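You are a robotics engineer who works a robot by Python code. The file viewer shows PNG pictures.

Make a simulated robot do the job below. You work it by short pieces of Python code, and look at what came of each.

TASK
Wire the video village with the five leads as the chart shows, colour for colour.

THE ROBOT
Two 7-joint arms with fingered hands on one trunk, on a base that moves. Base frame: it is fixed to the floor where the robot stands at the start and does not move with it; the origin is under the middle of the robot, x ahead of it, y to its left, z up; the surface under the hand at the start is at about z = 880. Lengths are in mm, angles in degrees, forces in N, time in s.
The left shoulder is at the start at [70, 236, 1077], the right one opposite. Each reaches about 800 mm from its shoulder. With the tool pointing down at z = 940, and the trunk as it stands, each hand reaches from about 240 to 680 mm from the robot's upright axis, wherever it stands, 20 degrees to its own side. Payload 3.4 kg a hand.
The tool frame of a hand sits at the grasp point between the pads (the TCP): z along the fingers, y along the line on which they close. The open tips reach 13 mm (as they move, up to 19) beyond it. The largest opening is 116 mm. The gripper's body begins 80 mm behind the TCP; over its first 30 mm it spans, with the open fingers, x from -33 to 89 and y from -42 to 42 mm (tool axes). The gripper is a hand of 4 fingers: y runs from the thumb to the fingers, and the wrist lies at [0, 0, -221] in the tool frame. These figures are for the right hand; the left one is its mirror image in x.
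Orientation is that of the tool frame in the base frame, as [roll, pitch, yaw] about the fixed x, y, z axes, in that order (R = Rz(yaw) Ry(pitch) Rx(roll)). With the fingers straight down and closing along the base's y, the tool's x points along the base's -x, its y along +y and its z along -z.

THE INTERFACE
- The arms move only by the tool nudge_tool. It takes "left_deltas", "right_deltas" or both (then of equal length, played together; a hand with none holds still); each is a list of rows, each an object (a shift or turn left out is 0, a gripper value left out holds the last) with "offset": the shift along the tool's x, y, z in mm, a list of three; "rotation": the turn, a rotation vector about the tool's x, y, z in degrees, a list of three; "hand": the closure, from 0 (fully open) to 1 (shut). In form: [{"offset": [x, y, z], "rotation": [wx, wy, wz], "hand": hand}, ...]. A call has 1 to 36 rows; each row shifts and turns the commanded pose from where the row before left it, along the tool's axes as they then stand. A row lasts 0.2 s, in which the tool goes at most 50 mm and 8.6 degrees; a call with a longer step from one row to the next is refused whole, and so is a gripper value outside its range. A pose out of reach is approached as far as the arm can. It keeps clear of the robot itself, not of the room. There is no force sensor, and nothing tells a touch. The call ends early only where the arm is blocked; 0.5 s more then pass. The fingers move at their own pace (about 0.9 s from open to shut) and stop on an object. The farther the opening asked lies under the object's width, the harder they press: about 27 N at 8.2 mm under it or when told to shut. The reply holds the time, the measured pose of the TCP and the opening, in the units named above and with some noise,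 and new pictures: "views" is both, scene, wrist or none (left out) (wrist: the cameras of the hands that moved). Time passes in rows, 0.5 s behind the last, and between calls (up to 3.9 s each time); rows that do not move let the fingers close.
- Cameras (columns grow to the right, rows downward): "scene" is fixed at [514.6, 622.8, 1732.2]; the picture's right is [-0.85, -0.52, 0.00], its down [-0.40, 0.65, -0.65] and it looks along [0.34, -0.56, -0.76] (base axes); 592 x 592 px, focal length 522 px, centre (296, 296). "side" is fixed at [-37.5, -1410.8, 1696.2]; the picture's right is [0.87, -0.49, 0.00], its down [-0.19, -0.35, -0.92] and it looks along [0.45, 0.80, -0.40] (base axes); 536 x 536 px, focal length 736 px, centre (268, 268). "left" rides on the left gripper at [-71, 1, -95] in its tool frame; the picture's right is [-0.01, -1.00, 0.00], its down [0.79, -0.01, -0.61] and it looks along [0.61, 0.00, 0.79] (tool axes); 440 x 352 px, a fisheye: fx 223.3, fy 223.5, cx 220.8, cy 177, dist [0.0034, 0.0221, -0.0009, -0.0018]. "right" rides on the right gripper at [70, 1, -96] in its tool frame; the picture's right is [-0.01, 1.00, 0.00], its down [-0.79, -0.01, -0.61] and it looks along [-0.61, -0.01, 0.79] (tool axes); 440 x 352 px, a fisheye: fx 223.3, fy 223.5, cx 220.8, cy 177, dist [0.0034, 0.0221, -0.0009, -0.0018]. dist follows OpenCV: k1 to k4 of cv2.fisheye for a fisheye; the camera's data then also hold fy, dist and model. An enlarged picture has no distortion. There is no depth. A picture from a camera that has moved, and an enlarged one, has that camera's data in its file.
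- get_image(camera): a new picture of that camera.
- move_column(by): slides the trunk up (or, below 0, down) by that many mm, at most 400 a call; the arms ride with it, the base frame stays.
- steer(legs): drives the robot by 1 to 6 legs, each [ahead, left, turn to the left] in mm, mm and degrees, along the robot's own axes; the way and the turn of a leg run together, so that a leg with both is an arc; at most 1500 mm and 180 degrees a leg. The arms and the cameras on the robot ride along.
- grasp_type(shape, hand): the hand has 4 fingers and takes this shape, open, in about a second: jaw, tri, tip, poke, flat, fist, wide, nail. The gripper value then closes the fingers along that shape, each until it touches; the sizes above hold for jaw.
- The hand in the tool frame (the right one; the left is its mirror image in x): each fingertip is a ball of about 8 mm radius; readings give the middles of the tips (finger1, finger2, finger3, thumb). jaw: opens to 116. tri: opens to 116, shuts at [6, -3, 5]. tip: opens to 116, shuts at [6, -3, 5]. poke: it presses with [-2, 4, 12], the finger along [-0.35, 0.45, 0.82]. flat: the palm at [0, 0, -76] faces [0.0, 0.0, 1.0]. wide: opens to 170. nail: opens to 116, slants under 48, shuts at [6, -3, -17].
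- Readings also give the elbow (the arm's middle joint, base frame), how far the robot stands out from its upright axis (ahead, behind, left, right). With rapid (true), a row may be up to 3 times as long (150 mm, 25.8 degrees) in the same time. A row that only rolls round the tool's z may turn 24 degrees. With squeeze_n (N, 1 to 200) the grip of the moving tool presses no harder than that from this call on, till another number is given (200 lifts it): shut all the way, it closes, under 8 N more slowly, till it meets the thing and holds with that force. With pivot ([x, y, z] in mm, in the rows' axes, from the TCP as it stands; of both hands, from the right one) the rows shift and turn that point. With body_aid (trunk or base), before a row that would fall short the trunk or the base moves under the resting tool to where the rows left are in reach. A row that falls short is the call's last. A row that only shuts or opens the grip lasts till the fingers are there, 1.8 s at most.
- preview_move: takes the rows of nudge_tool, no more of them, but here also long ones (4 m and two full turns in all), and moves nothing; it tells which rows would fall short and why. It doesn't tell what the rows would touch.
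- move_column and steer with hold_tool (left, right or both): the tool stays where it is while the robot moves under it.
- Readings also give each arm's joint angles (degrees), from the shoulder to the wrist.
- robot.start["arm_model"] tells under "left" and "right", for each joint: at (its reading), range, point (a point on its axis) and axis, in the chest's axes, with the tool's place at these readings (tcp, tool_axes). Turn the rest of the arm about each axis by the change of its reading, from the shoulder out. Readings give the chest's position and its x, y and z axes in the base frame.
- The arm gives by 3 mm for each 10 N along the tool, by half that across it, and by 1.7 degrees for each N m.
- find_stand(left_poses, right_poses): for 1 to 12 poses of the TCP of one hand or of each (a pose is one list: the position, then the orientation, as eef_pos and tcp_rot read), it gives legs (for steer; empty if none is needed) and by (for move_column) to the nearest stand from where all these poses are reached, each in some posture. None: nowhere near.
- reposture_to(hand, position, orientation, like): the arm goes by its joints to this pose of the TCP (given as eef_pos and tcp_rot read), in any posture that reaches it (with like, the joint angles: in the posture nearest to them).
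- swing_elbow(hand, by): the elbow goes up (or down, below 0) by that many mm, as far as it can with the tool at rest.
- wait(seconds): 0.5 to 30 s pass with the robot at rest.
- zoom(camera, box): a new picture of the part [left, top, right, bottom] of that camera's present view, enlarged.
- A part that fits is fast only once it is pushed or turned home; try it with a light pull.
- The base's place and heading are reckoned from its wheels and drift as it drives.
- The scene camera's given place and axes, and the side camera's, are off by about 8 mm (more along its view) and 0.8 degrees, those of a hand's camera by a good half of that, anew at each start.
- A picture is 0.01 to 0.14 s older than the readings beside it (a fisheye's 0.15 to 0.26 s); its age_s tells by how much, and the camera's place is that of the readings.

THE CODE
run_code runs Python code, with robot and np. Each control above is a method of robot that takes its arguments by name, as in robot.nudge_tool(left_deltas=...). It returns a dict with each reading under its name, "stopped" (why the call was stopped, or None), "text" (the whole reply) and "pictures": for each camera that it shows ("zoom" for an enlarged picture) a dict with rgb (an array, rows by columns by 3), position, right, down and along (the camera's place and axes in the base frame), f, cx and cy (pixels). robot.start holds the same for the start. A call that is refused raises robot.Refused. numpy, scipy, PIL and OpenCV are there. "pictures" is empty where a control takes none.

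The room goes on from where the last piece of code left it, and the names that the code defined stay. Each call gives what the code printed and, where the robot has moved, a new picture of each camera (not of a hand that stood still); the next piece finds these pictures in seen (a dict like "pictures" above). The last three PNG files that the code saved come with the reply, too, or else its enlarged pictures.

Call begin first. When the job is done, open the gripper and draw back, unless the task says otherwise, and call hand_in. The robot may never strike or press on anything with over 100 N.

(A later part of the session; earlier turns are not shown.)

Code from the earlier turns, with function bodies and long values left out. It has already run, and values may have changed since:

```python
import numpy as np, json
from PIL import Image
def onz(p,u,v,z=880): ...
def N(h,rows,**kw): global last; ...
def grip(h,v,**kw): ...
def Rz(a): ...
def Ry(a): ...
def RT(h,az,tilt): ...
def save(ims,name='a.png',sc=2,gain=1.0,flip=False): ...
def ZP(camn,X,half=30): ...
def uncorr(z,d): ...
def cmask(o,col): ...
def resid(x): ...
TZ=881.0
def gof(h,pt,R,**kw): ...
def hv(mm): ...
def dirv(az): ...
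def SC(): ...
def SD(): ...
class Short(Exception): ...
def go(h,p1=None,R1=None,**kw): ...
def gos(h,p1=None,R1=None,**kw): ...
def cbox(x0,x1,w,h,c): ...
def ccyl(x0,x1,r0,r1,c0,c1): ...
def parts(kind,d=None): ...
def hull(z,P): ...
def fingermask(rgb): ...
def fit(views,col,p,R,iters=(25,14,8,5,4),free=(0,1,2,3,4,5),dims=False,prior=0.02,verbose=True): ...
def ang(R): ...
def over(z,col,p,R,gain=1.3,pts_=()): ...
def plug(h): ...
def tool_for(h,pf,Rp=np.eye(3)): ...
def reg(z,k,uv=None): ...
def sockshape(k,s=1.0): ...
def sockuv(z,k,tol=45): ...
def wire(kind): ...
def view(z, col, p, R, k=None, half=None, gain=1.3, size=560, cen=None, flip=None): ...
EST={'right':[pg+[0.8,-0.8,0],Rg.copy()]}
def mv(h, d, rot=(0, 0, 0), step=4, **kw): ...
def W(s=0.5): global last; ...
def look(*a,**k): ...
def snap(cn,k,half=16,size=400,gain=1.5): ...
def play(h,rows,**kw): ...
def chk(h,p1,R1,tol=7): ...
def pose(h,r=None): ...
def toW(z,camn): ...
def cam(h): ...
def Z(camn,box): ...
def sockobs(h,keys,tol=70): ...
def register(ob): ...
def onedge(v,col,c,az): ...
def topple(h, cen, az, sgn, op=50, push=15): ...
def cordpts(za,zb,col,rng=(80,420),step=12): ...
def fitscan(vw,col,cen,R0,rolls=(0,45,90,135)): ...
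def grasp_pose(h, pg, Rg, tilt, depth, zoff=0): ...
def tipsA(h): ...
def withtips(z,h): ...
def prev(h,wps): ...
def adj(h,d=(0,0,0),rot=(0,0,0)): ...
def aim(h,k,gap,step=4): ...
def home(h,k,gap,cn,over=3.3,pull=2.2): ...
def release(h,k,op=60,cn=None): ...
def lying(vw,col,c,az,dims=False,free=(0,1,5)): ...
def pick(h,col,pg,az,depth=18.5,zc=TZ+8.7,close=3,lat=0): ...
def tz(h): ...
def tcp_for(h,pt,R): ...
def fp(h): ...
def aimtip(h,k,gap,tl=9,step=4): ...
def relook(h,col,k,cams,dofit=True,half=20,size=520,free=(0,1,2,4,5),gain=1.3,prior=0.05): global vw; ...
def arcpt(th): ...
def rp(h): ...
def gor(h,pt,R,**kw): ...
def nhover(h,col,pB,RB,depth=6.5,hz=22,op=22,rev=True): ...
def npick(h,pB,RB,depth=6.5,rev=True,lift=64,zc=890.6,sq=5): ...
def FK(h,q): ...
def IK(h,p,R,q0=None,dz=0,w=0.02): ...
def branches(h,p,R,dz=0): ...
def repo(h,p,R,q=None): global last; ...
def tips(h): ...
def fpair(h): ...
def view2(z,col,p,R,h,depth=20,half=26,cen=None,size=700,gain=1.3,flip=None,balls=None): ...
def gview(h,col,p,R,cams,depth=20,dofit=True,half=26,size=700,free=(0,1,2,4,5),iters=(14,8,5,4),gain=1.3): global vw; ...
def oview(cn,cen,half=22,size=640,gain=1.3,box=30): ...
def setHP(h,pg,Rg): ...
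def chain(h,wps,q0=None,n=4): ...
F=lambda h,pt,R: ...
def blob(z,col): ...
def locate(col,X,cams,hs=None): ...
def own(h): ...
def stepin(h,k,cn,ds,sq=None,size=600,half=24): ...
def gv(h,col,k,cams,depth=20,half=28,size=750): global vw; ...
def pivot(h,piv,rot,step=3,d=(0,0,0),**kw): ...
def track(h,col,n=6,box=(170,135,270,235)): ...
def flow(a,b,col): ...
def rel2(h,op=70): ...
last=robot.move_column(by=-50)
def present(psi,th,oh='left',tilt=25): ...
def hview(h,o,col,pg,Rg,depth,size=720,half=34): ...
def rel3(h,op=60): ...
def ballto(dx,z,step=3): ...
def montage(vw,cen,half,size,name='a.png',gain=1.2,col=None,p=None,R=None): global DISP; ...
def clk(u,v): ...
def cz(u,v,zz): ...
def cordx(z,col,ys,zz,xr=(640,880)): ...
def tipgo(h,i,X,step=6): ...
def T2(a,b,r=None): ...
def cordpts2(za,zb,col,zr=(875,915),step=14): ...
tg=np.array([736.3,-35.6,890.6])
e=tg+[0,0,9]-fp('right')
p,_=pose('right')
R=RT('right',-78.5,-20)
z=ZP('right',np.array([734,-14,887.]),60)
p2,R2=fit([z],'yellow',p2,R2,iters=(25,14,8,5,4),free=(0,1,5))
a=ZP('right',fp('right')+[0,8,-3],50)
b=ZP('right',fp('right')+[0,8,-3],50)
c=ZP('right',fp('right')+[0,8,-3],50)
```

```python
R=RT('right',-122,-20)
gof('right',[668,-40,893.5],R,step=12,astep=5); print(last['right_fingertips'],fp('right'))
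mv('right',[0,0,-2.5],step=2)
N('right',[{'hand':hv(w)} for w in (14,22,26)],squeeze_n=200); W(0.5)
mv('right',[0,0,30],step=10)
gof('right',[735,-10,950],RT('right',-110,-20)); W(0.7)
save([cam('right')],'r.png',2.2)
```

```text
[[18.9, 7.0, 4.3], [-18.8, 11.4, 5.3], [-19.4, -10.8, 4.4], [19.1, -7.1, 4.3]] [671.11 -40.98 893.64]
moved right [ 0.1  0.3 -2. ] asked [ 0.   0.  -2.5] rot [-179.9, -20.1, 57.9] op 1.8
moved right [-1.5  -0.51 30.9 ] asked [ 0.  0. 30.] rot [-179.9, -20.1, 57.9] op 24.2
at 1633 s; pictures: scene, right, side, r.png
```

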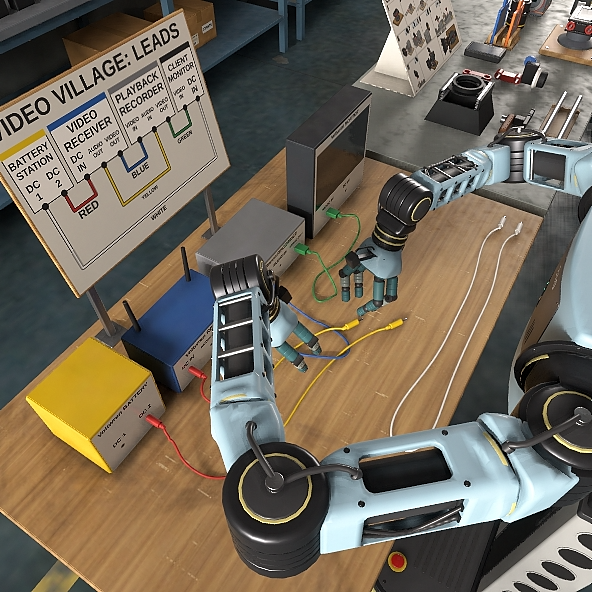

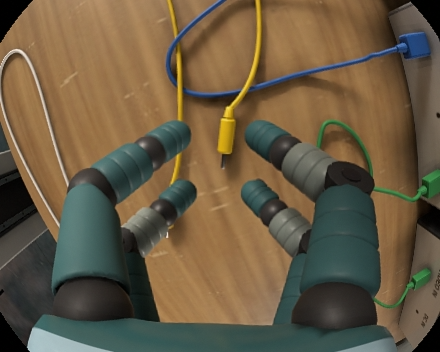

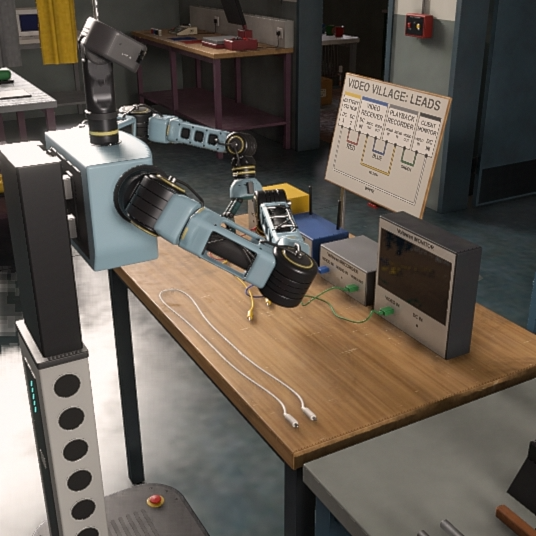

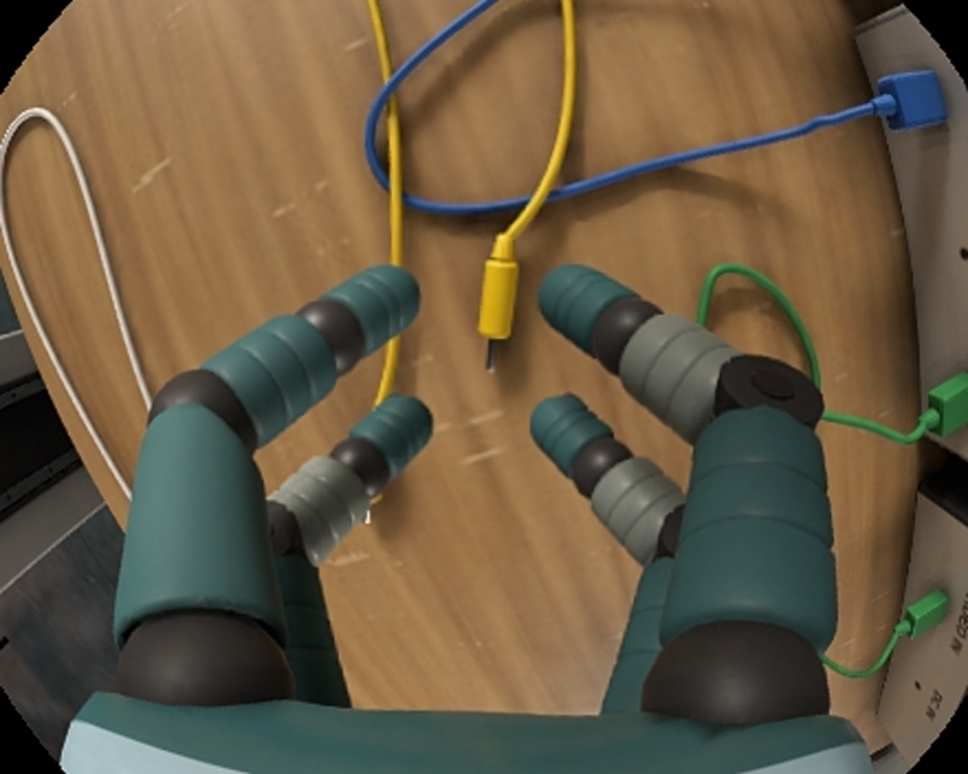

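```python
LAT={'right':-1.3,'left':0.0}
def jhover(h,col,pB,RB,depth=20,tilt=-15,hz=16,op=19,z0=887.):
    az=ang(RB)[0]; R=RT(h,az,tilt); pt=pB-depth*RB[:,0]
    if abs(last[h+'_opening']-op)>3.5: grip(h,hv(op),squeeze_n=200)
    gof(h,np.r_[pt[:2],TZ+10+hz],R,step=12); W(0.7)
    z=ZP(h,pB-14*RB[:,0],55)
    p2,R2=fit([z],col,pB,RB,iters=(25,14,8,5,4),free=(0,1,5))
    print('shift',p2-pB,'fp',fp(h),last[h+'_fingertips'])
    Image.fromarray(view2(z,col,p2,R2,h,depth=depth,half=38,size=700)).save('a.png')
    return p2,R2
def jpick(h,pB,RB,depth=20,tilt=-15,sq=3,lift=8,zc=889.4):
    az=ang(RB)[0]; R=RT(h,az,tilt); pt=pB-depth*RB[:,0]+LAT[h]*RB[:,1]
    gof(h,np.r_[pt[:2],TZ+20],R,step=5,astep=3); W(0.5)
    e=np.r_[pt[:2],TZ+20]-fp(h); print('err',e)
    p,_=pose(h); go(h,p+[e[0],e[1],zc-fp(h)[2]],None,step=3); W(0.5); print('fp',fp(h))
    a=ZP(h,pB-16*RB[:,0],50)
    grip(h,1,squeeze_n=sq); W(0.5); b=ZP(h,pB-16*RB[:,0],50); print('op',last[h+'_opening'],last[h+'_fingertips'])
    EST.pop(h,None); mv(h,[0,0,lift],step=4); W(0.5); c=ZP(h,pB-16*RB[:,0]+[0,0,lift],50); print('op',last[h+'_opening'],last[h+'_fingertips'])
    save([a,b,c],'a.png',1.4,flip=True,gain=1.3)
c=cam('right'); 
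f=onz(c,496/2.2,338/2.2,887); t=onz(c,502/2.2,260/2.2,887); print(f,t)
az=np.degrees(np.arctan2(*(f-t)[1::-1])); print(az)
z=ZP('right',f,50); pY1,RY1=fit([z],'yellow',f,Rz(az),iters=(25,14,8,5,4),free=(0,1,5))
zb=ZP('right',np.array([780,48,883.]),70)
print(cordpts if 0 else '')
m=cmask(zb['rgb'],'blue'); 
for u in range(20,440,40):
    vs=np.nonzero(m[:,u])[0]
    if len(vs): print(np.round(onz(zb,u+.5,vs[vs>vs.max()-22].mean()+.5,883),1),end=' ')
pY1,RY1=jhover('right','yellow',pY1,RY1,depth=20,tilt=-18)
```

```text
[744.93   0.22 887.  ] [756.93  26.53 887.  ]
-114.52467182281126
yellow front [744.56   0.97 887.  ] az -116.9 pitch(up) 0.0 roll 0.0 n [117] rms 0.13 

[726.5  72.5 883. ] [734.4  58.1 883. ] [745.6  50.8 883. ] [758.   46.3 883. ] [771.1  43.7 883. ] [784.4  42.3 883. ] [797.9  42.2 883. ] [811.3  42.4 883. ] [824.4  42.4 883. ] [837.1  41.9 883. ] [849.6  41.5 883. ] yellow front [743.71   2.97 887.  ] az -117.1 pitch(up) 0.0 roll 0.0 n [113] rms 0.15 
shift [-0.86  2.    0.  ] fp [754.09  19.12 906.67] [[19.0, 16.5, 4.9], [-19.0, 16.6, 5.0], [-19.1, -18.4, 4.7], [18.9, -18.2, 4.8]]
at 1636 s; pictures: scene, right, side, a.png
```

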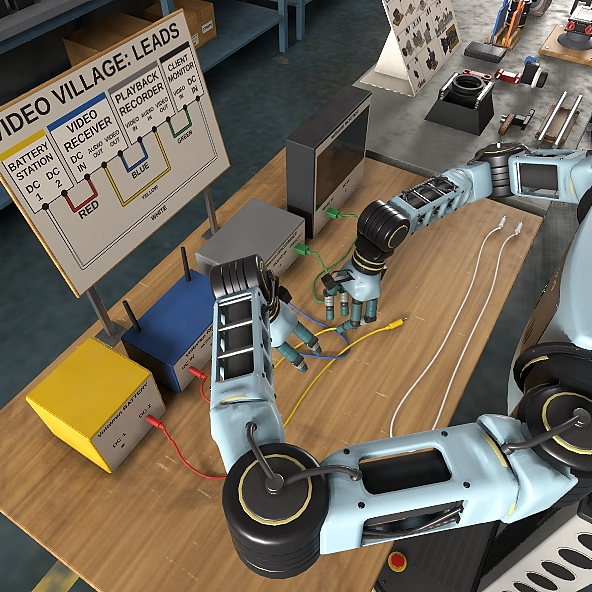

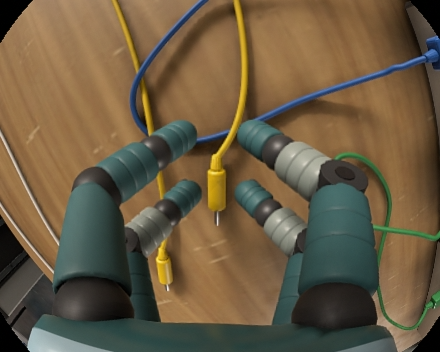

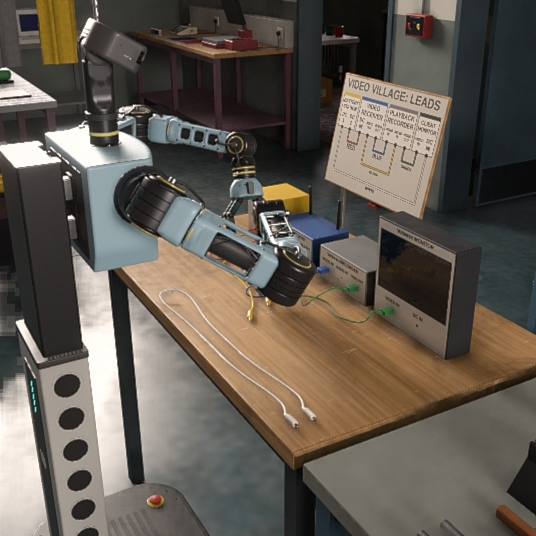

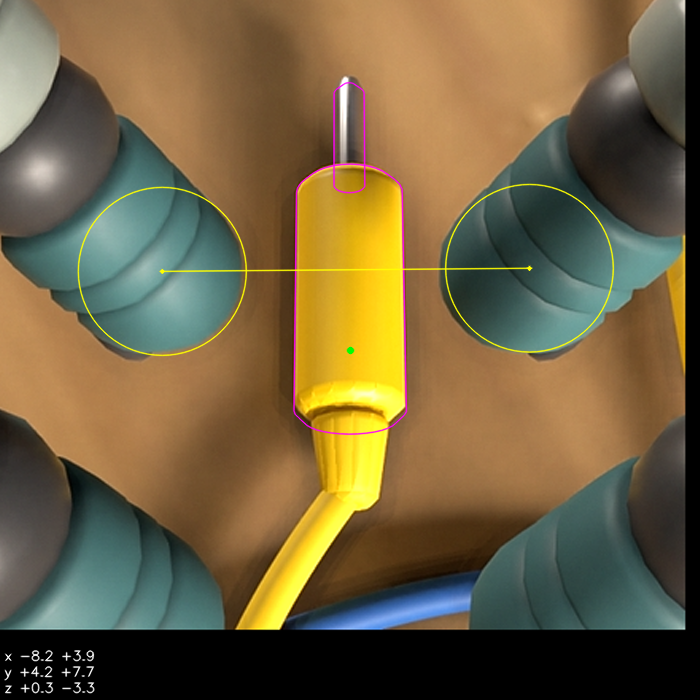

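```python
q=chain('left',[(np.array([800,190,1010.]),RT('left',-95,40)),(np.array([800,185,985.]),RT('left',-92,62)),(np.array([862,105,990.]),RT('left',-82,72))])
q=chain('right',[F('right',[782,42.5,900],RT('right',-45,-18)),F('right',[782,42.5,890],RT('right',-45,-3)),F('right',[880,-20,920],RT('right',0,8))])
```

```text
[ 800.  190. 1010.] [ 81.  58. -90. 100. -61.  62.  26.] err 0.0 margin 41 elb [ 570.  513. 1218.]
[800. 185. 985.] [ 62.  60. -82.  93. -39.  56.   1.] err 0.0 margin 45 elb [ 548.  518. 1174.]
[862. 105. 990.] [ 58.  45. -78.  84. -33.  43.  -0.] err 0.0 margin 53 elb [ 585.  472. 1138.]
[770.  54. 910.] [ 64.  21. -78.  85.  83. -85.  16.] err 0.0 margin 30 elb [ 650. -248. 1134.]
[769.  56. 895.] [ 69.  18. -88.  90.  73. -84.  27.] err 0.0 margin 31 elb [ 661. -232. 1152.]
[861. -20. 922.] [ 78.  26. -93.  86.  73. -78. -27.] err 0.0 margin 32 elb [ 662. -270. 1191.]
at 1636 s; pictures: none, as the robot has not moved
```

```python
grip('left',hv(40),squeeze_n=200)
go('left',[800,190,1010],RT('left',-95,40)); go('left',[800,190,985],RT('left',-95,62))
jpick('right',pY1,RY1,depth=20,tilt=-18,lift=10)
```

```text
err [ 1.63 -1.9  -0.98]
fp [752.3   18.93 890.55]
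op 0.0 [[18.9, 7.5, 3.9], [-19.2, 11.0, 4.7], [-19.2, -11.0, 5.3], [18.5, -5.3, 4.5]]
moved right [ 2.51 -1.28  9.2 ] asked [ 0.  0. 10.] rot [-180.0, -17.9, 62.6] op 0.0
op 0.0 [[18.9, 7.5, 3.9], [-19.2, 11.0, 4.7], [-19.2, -11.0, 5.3], [18.5, -5.3, 4.5]]
at 1648 s; pictures: scene, right, left, side, a.png
```

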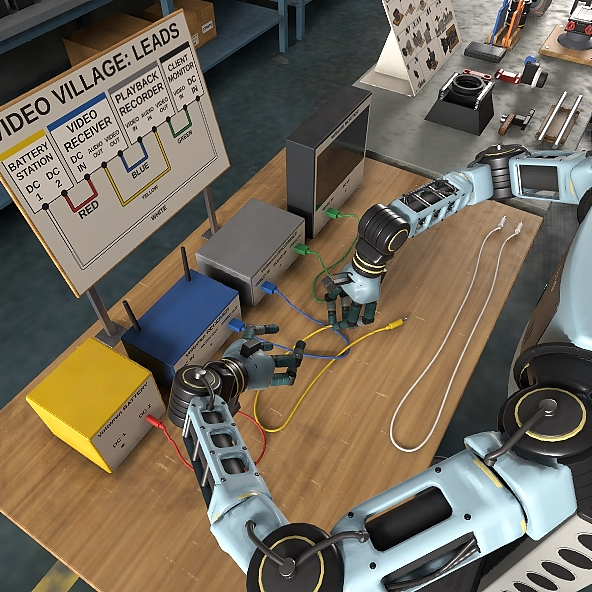

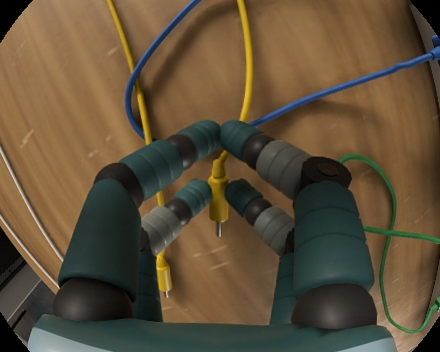

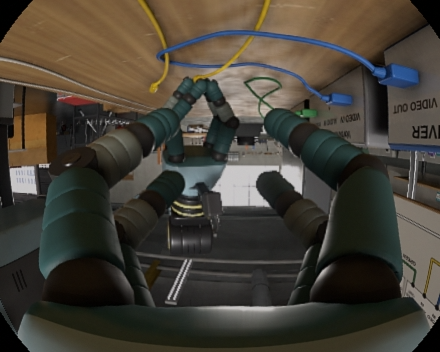

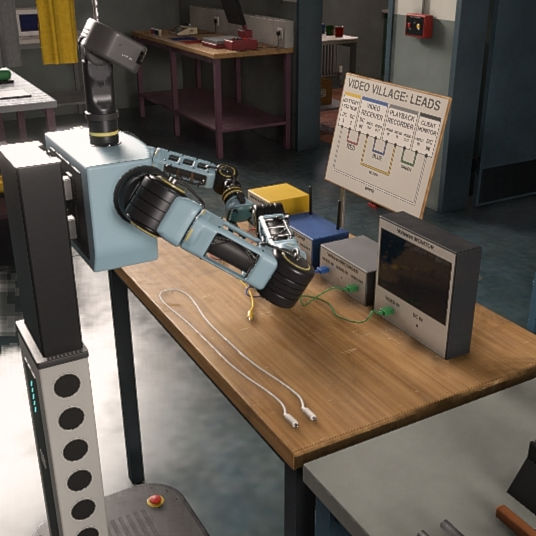

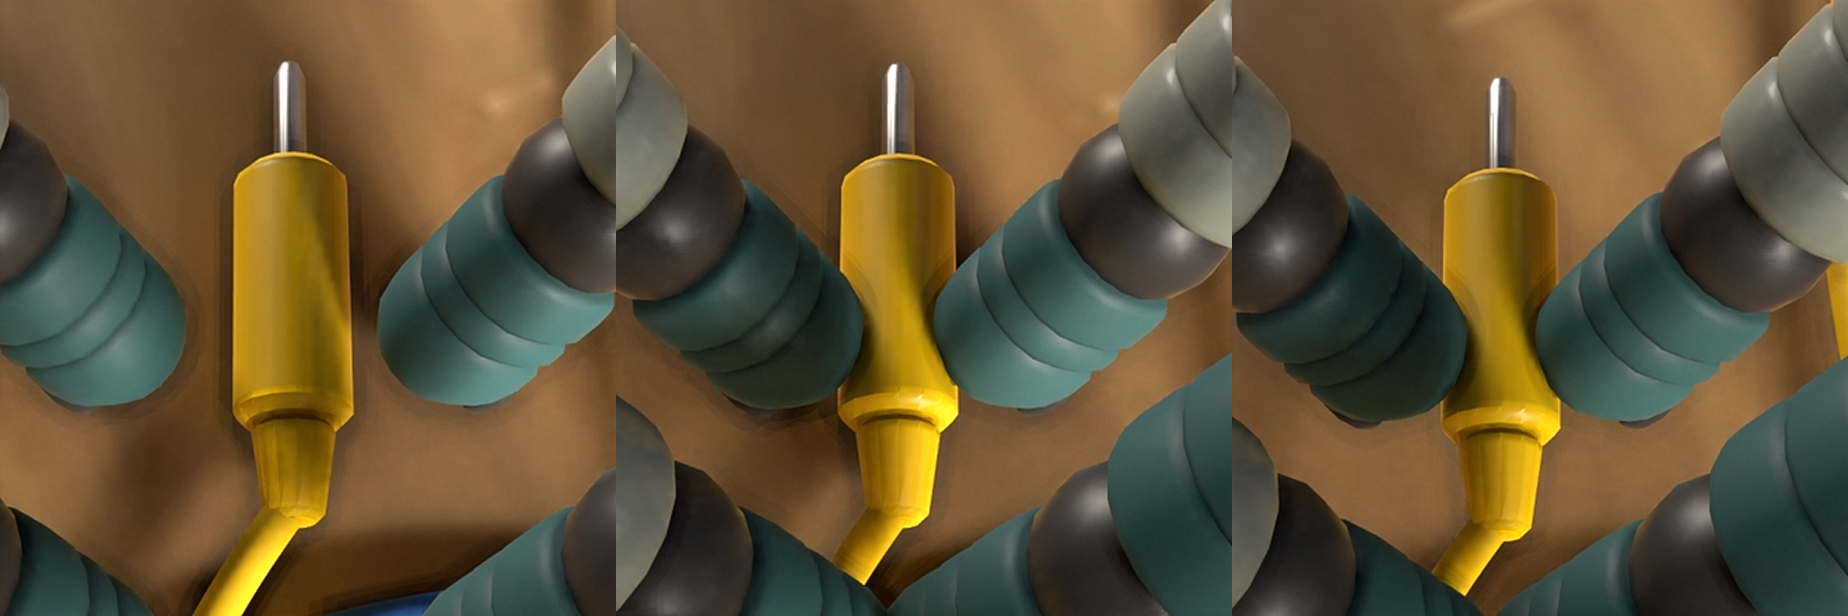

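```python
gof('right',[765,28,906],RT('right',-95,-18),step=10,astep=6)
gof('right',[782,42,902],RT('right',-47,-18),step=10,astep=6); W(0.5)
print(fp('right'),last['right_fingertips'])
cen=np.array([782,42,886.])
za=ZP('right',cen,55); zb=ZP('left',cen,34)
m=cmask(za['rgb'],'blue'); vs,us=np.nonzero(m); B=np.array([onz(za,u+.5,v+.5,883) for u,v in zip(us[::40],vs[::40])]); k=np.abs(B[:,0]-782)<28
cf=np.polyfit(B[k,0]-782,B[k,1],1); print(cf)
Image.fromarray(np.hstack([view2(v,None,cen,Rz(-47),'right',0,38,size=750) for v in (za,zb)])).save('a.png')
```

```text
[781.92  44.15 900.09] [[18.9, 7.5, 3.9], [-19.2, 11.0, 4.7], [-19.2, -11.0, 5.3], [18.5, -5.3, 4.5]]
[-0.16 43.59]
at 1653 s; pictures: scene, right, side, a.png
```

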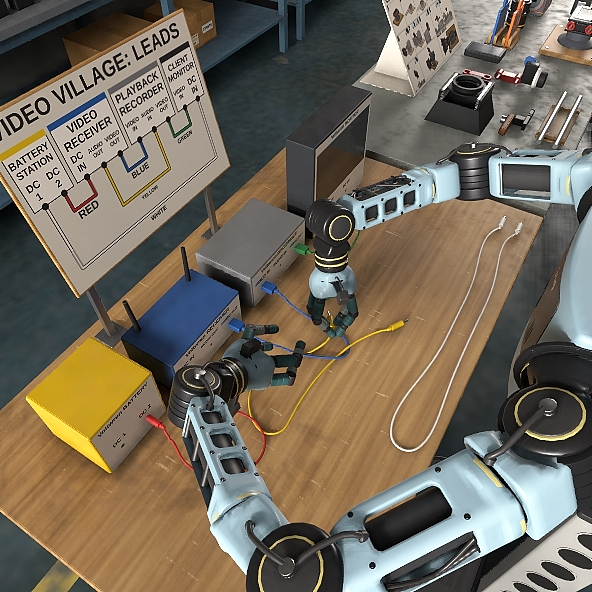

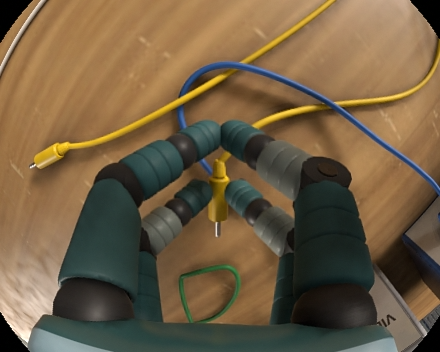

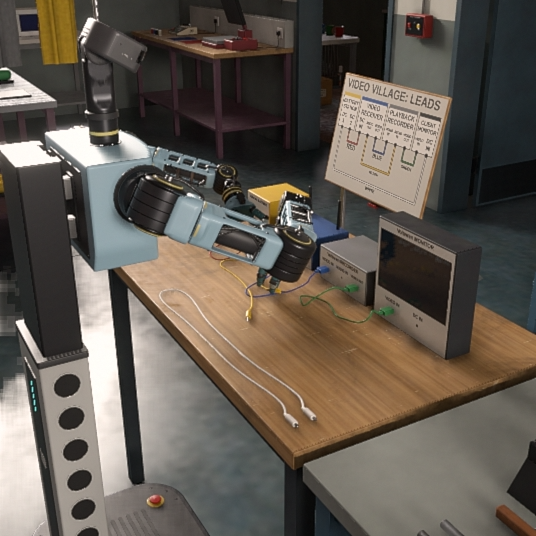

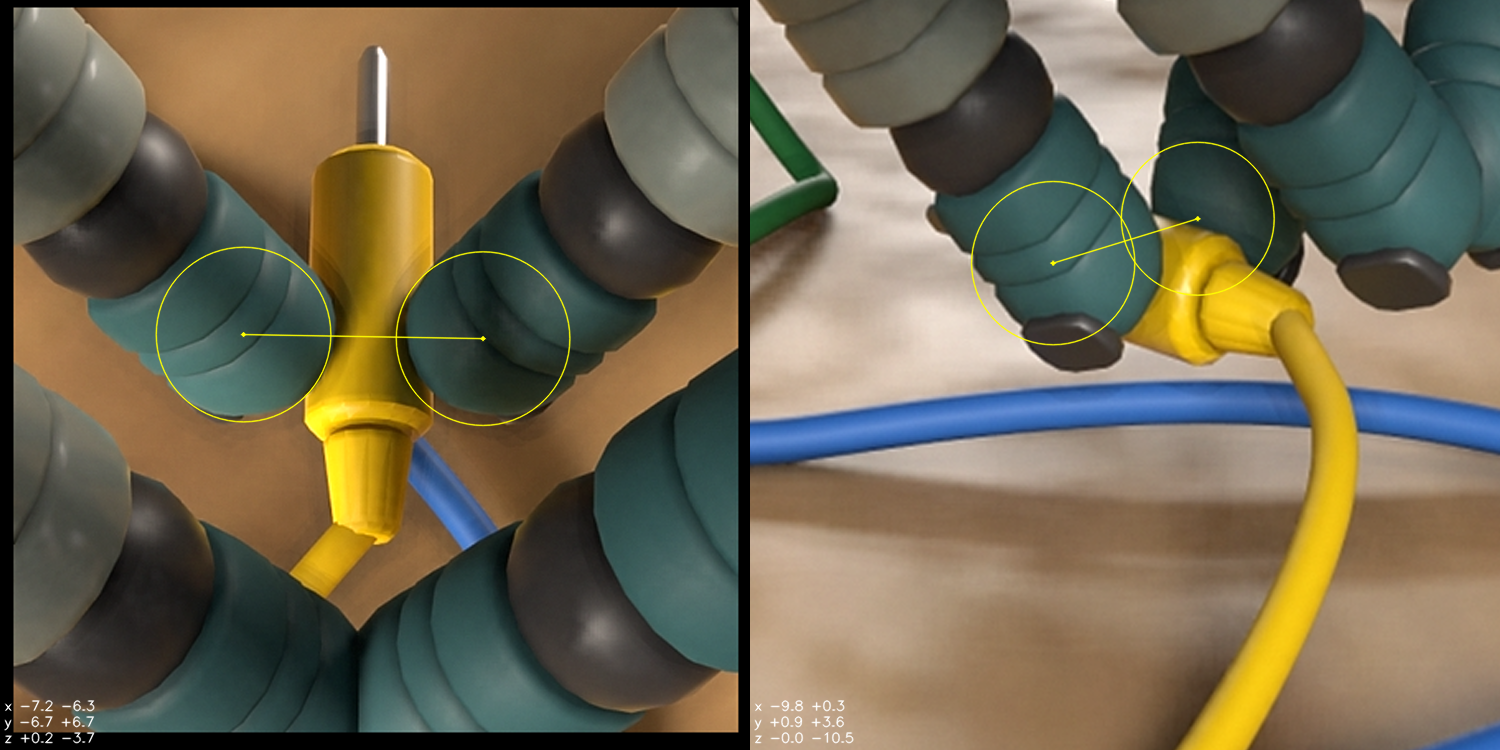

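```python
mv('right',[0,-0.5,-6],step=2); W(0.5); print(fp('right'))
ims=[oview('left',cen+[0,0,4],32,600,box=32)]
N('right',[{'hand':hv(w)} for w in (12,15,17)],squeeze_n=200); W(0.6)
ims.append(oview('left',cen+[0,0,4],32,600,box=32)); ims.append(oview('right',cen+[0,0,4],38,600,box=55))
print(fp('right'),last['right_fingertips'])
Image.fromarray(np.hstack(ims)).save('a.png')
```

```text
moved right [ 0.91 -2.39 -4.2 ] asked [ 0.  -0.5 -6. ] rot [-179.9, -18.1, 132.9] op 0.0
[782.9   41.8  895.82]
[782.9   41.8  895.82] [[18.8, 16.6, 4.5], [-18.8, 15.6, 3.9], [-19.3, -17.3, 4.5], [19.2, -16.3, 4.7]]
at 1657 s; pictures: scene, right, side, a.png
```

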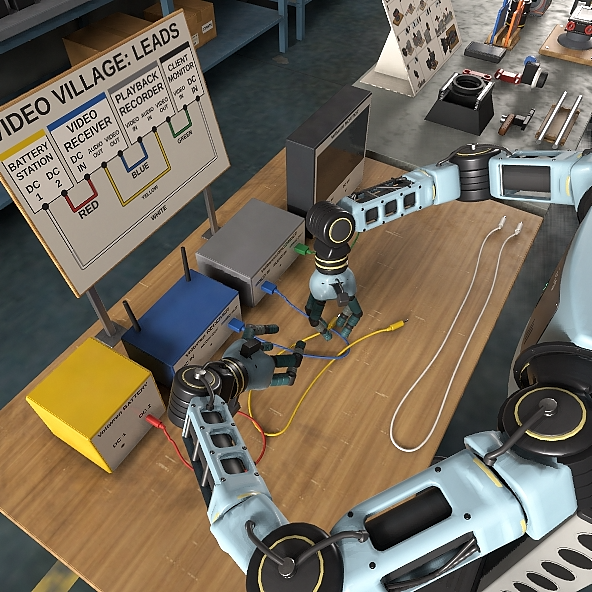

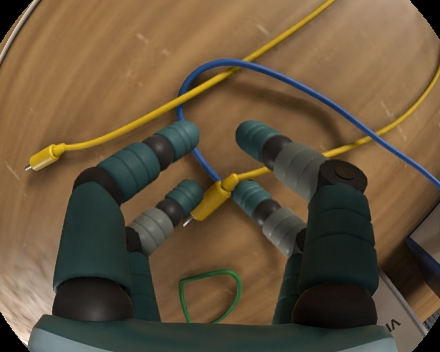

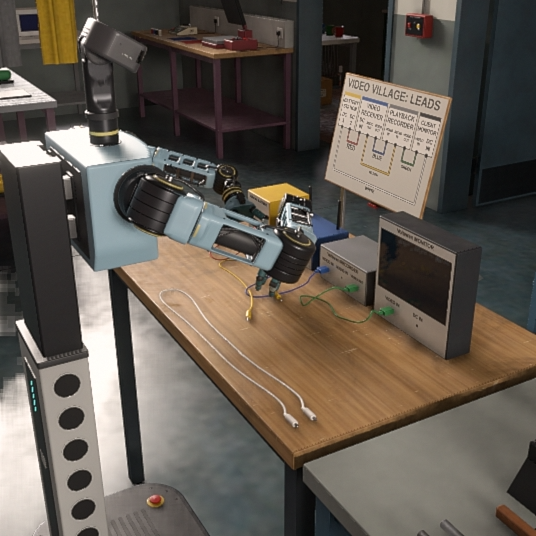

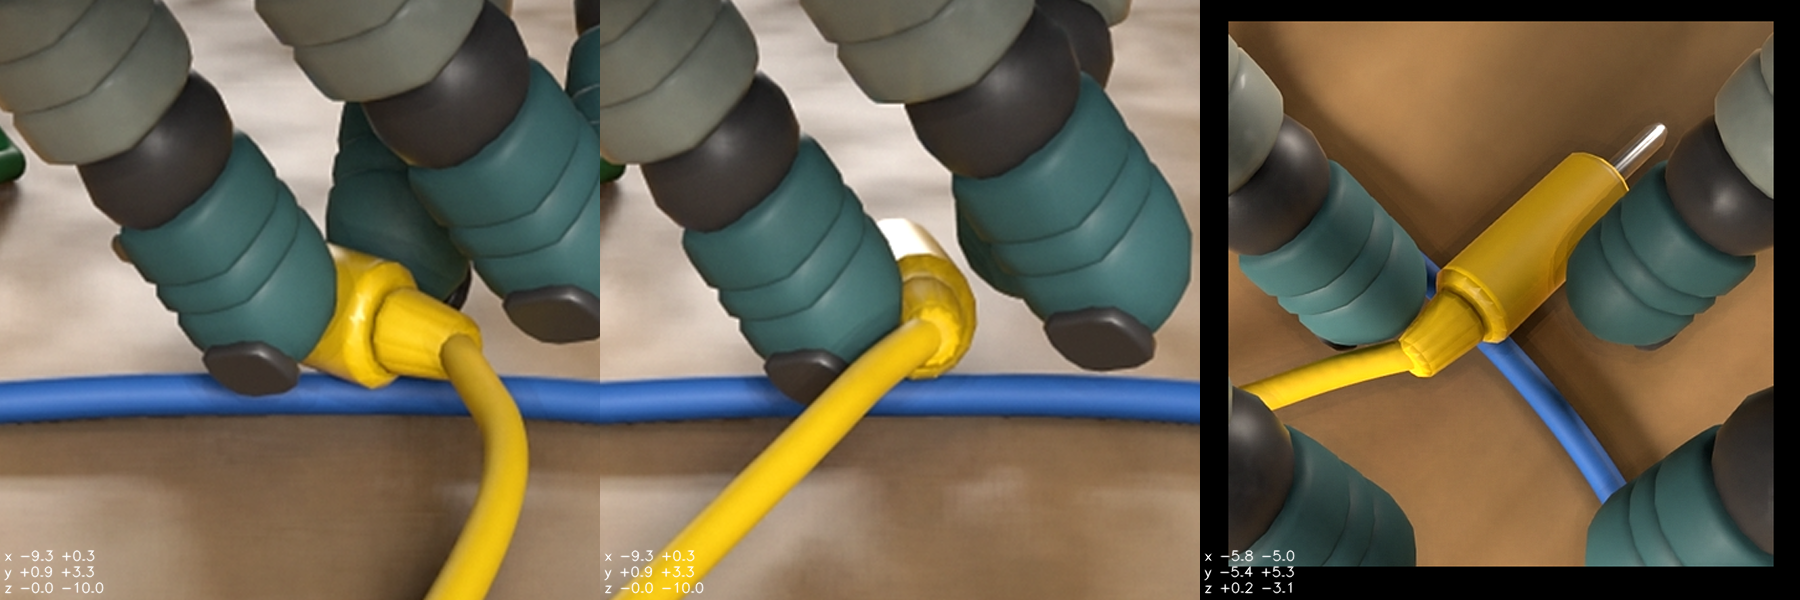

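```python
mv('right',[0,0,22],step=6); grip('right',hv(28))
gof('right',[782,34,915],RT('right',-93,-4),step=10); W(0.7)
za=ZP('right',np.array([782,30,889.]),55); zb=ZP('left',np.array([782,30,889.]),32)
p,R=fit([za],'yellow',np.array([781,16,887.]),Rz(-93)@Ry(8.5),iters=(40,25,14,8,5,4),free=(0,1,5))
print(fp('right'))
Image.fromarray(np.hstack([view2(v,'yellow',p,R,'right',20,40,size=750) for v in (za,zb)])).save('a.png')
```

```text
moved right [-0.29 -1.2  20.6 ] asked [ 0.  0. 22.] rot [-179.9, -18.1, 132.9] op 18.1
yellow front [783.62  19.87 887.6 ] az -91.3 pitch(up) -8.5 roll 0.3 n [92] rms 0.15 
[782.24  37.12 916.02]
at 1662 s; pictures: scene, right, side, a.png
```

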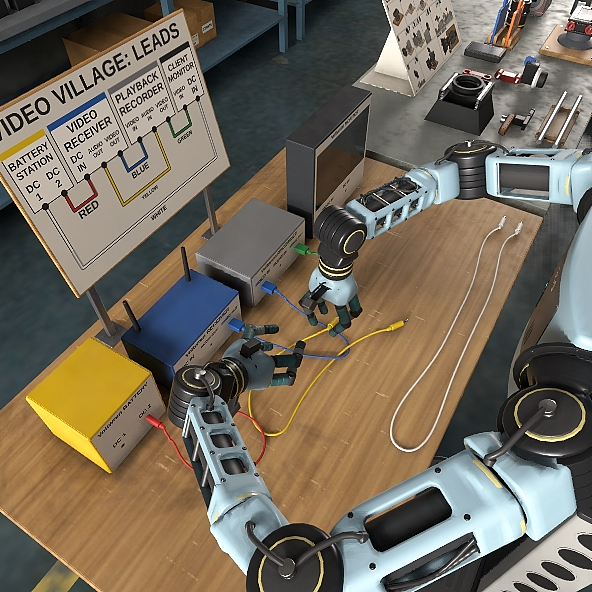

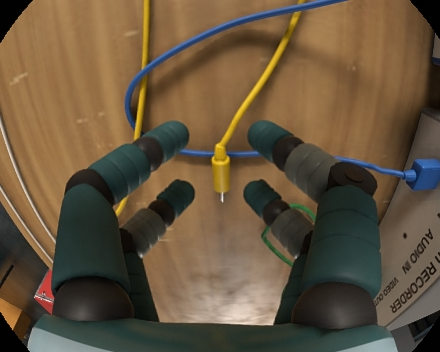

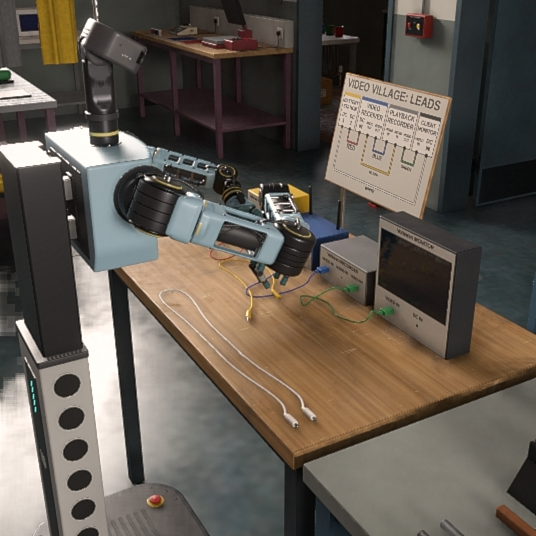

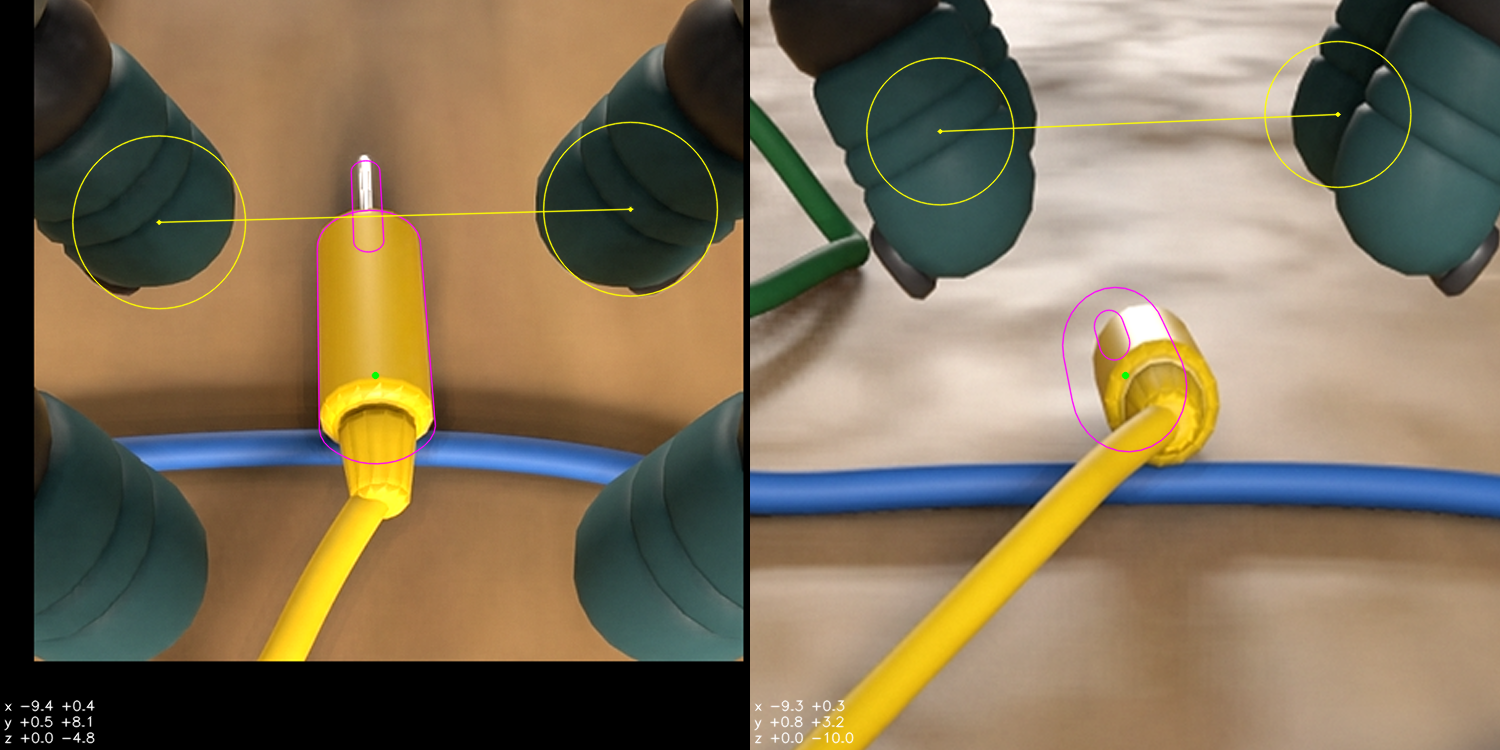

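```python
def cordline(z,col,c,rad=22,zz=883):
    m=cmask(z['rgb'],col); vs,us=np.nonzero(m); B=np.array([onz(z,u+.5,v+.5,zz) for u,v in zip(us[::15],vs[::15])])
    B=B[np.linalg.norm(B[:,:2]-np.array(c)[:2],axis=1)<rad][:,:2]; c0=B.mean(0); d=np.linalg.svd(B-c0)[2][0]
    return c0,d
c0,d=cordline(za,'blue',[784,44]); print(c0,d, 'depth of cord',(c0-p[:2])@-dirv(-91.3)[:2])
R0=RT('right',-91.5,-4); pt=np.array([784.0-1.0,c0[1]-7.5,0])
gof('right',np.r_[pt[:2],900],R0,step=5); W(0.5); e=np.r_[pt[:2],900]-fp('right'); print(e)
pp,_=pose('right'); go('right',pp+[e[0],e[1],889.6-fp('right')[2]],None,step=3); W(0.6); print(fp('right'),rp('right'))
za=ZP('right',np.array([782,34,889.]),55); zb=ZP('left',np.array([782,34,889.]),32)
Image.fromarray(np.hstack([view2(v,'yellow',p,R,'right',18,40,size=750) for v in (za,zb)])).save('a.png')
```

```text
[783.85  45.04] [ 1.   -0.07] depth of cord 25.17131356880325
[-0.33  2.77  0.05]
[782.39  38.65 888.98] [783.62  76.56 891.44]
at 1667 s; pictures: scene, right, side, a.png
```

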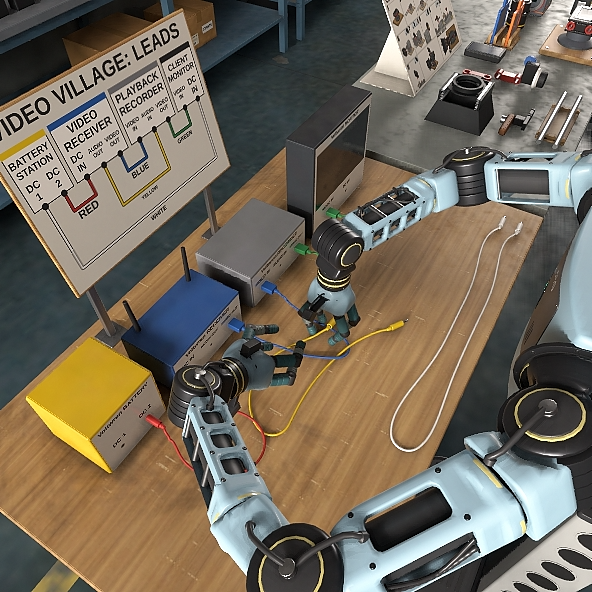

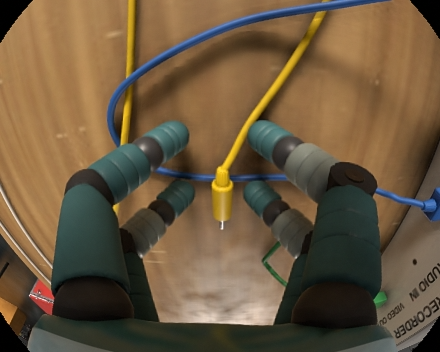

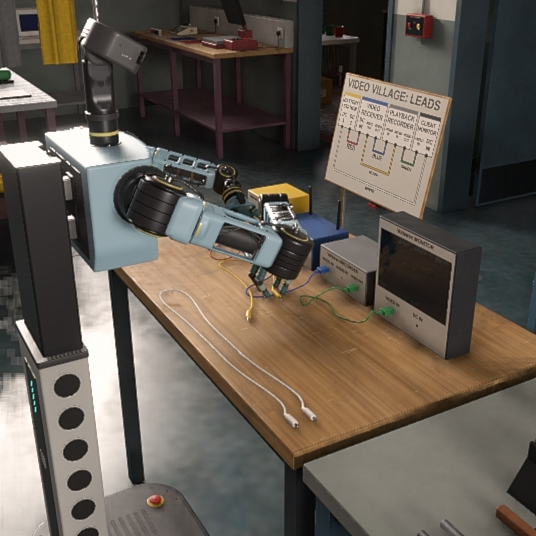

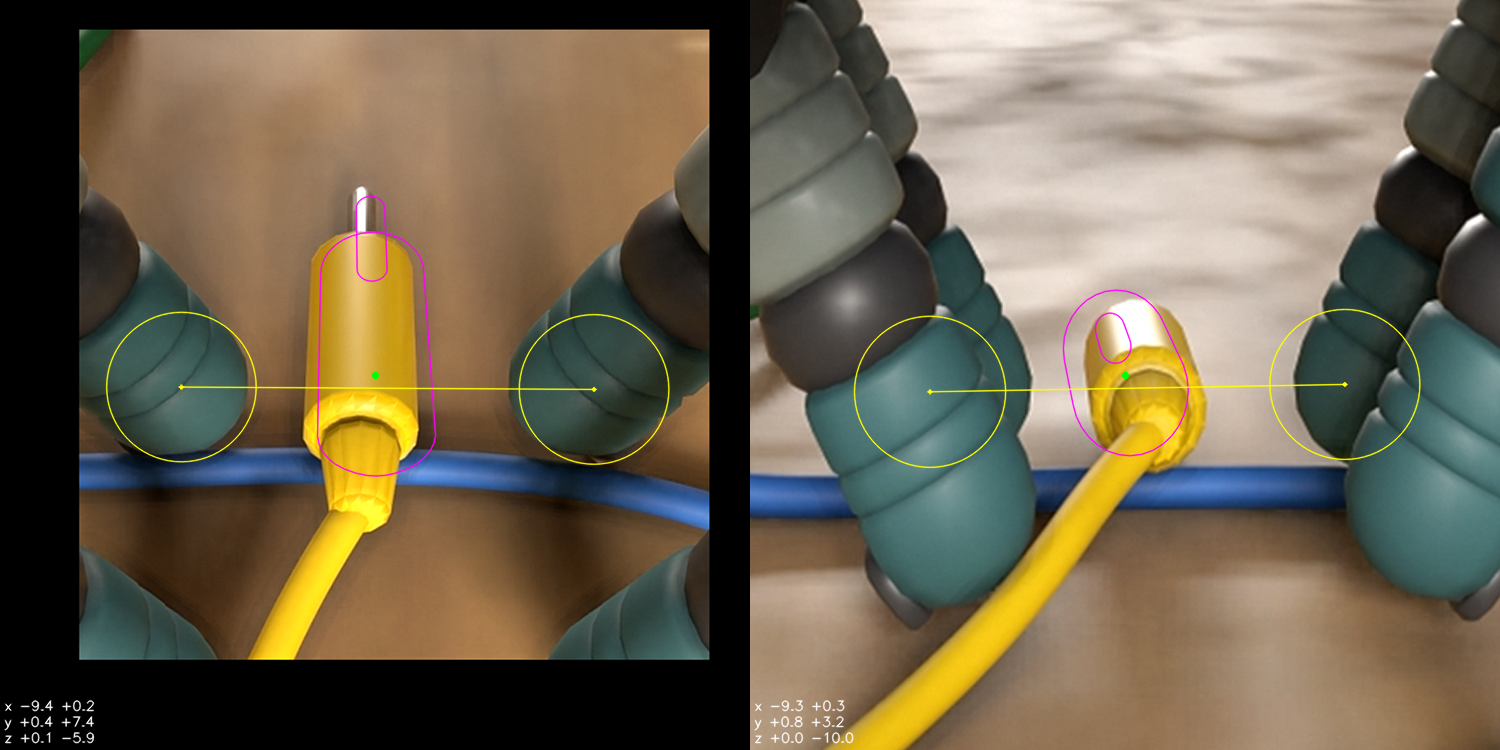

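```python
mv('right',[1.6,0,0.3],step=2)
N('right',[{'hand':hv(22)},{'hand':hv(18)}]); W(0.5); cen=np.array([784,36,889.])
ims=[oview('left',cen,30,600,box=32)]
grip('right',1,squeeze_n=4); W(0.5); print(last['right_fingertips'],fp('right'))
ims.append(oview('left',cen,30,600,box=32))
mv('right',[0,0,7],step=3); W(0.6); print(last['right_fingertips'],fp('right'))
ims.append(oview('right',cen+[0,0,7],32,600,box=50))
Image.fromarray(np.hstack(ims)).save('a.png')
```

```text
moved right [ 1.6  -0.09  1.8 ] asked [1.6 0.  0.3] rot [179.7, -3.6, 87.8] op 27.5
[[19.7, 9.3, 6.5], [-18.8, 11.4, 4.2], [-19.1, -12.9, 5.1], [18.5, -6.2, 6.2]] [783.78  38.97 890.55]
moved right [-0.9  -0.81  6.3 ] asked [0. 0. 7.] rot [179.9, -3.9, 87.7] op 0.1
[[19.7, 9.3, 6.5], [-18.8, 11.4, 4.2], [-19.1, -12.9, 5.1], [18.5, -6.2, 6.2]] [782.85  38.18 896.82]
at 1673 s; pictures: scene, right, side, a.png
```

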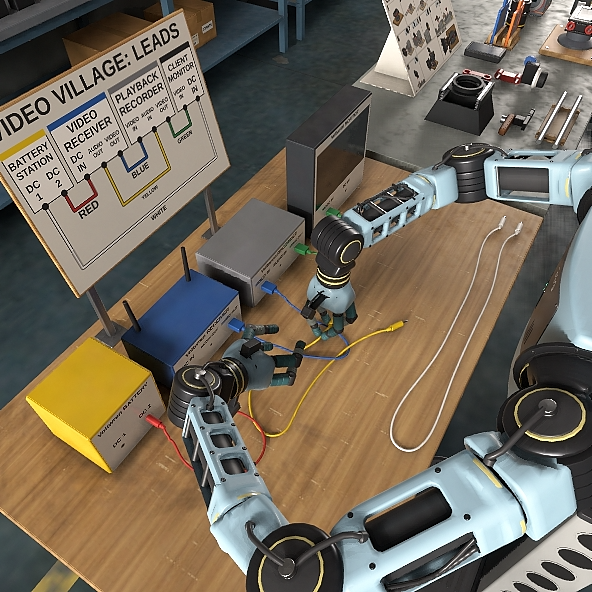

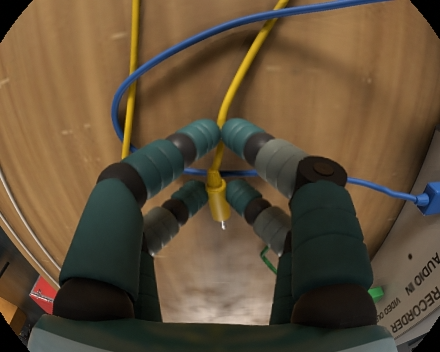

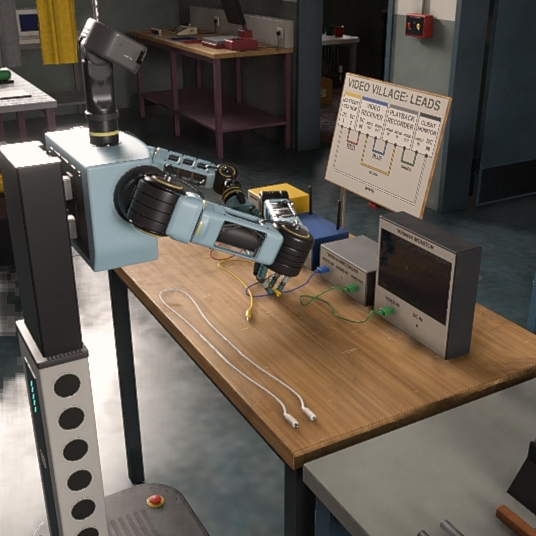

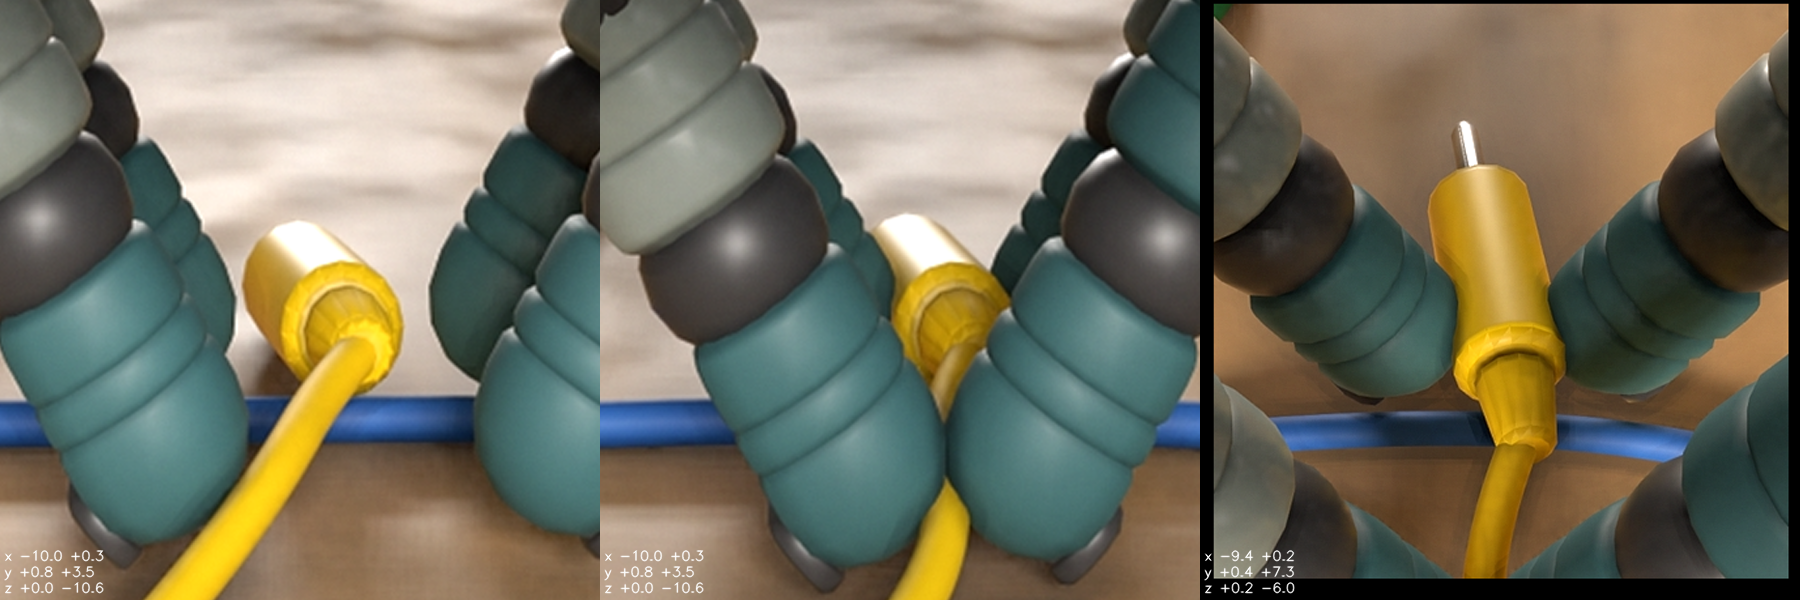

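```python
gof('right',[784,44.5,898],RT('right',-50,-4),step=6,astep=6); W(0.5); print(fp('right'))
cen=np.array([784,44,889.])
za=ZP('right',cen,55); c0,d=cordline(za,'blue',[784,44],rad=30); print(c0,d)
ims=[oview('left',cen,30,600,box=32),view2(za,None,cen,Rz(-50),'right',0,36,size=600)]
Image.fromarray(np.hstack(ims)).save('a.png')
```

```text
[783.81  45.14 897.75]
[772.83  47.35] [ 1.   -0.02]
at 1676 s; pictures: scene, right, side, a.png
```

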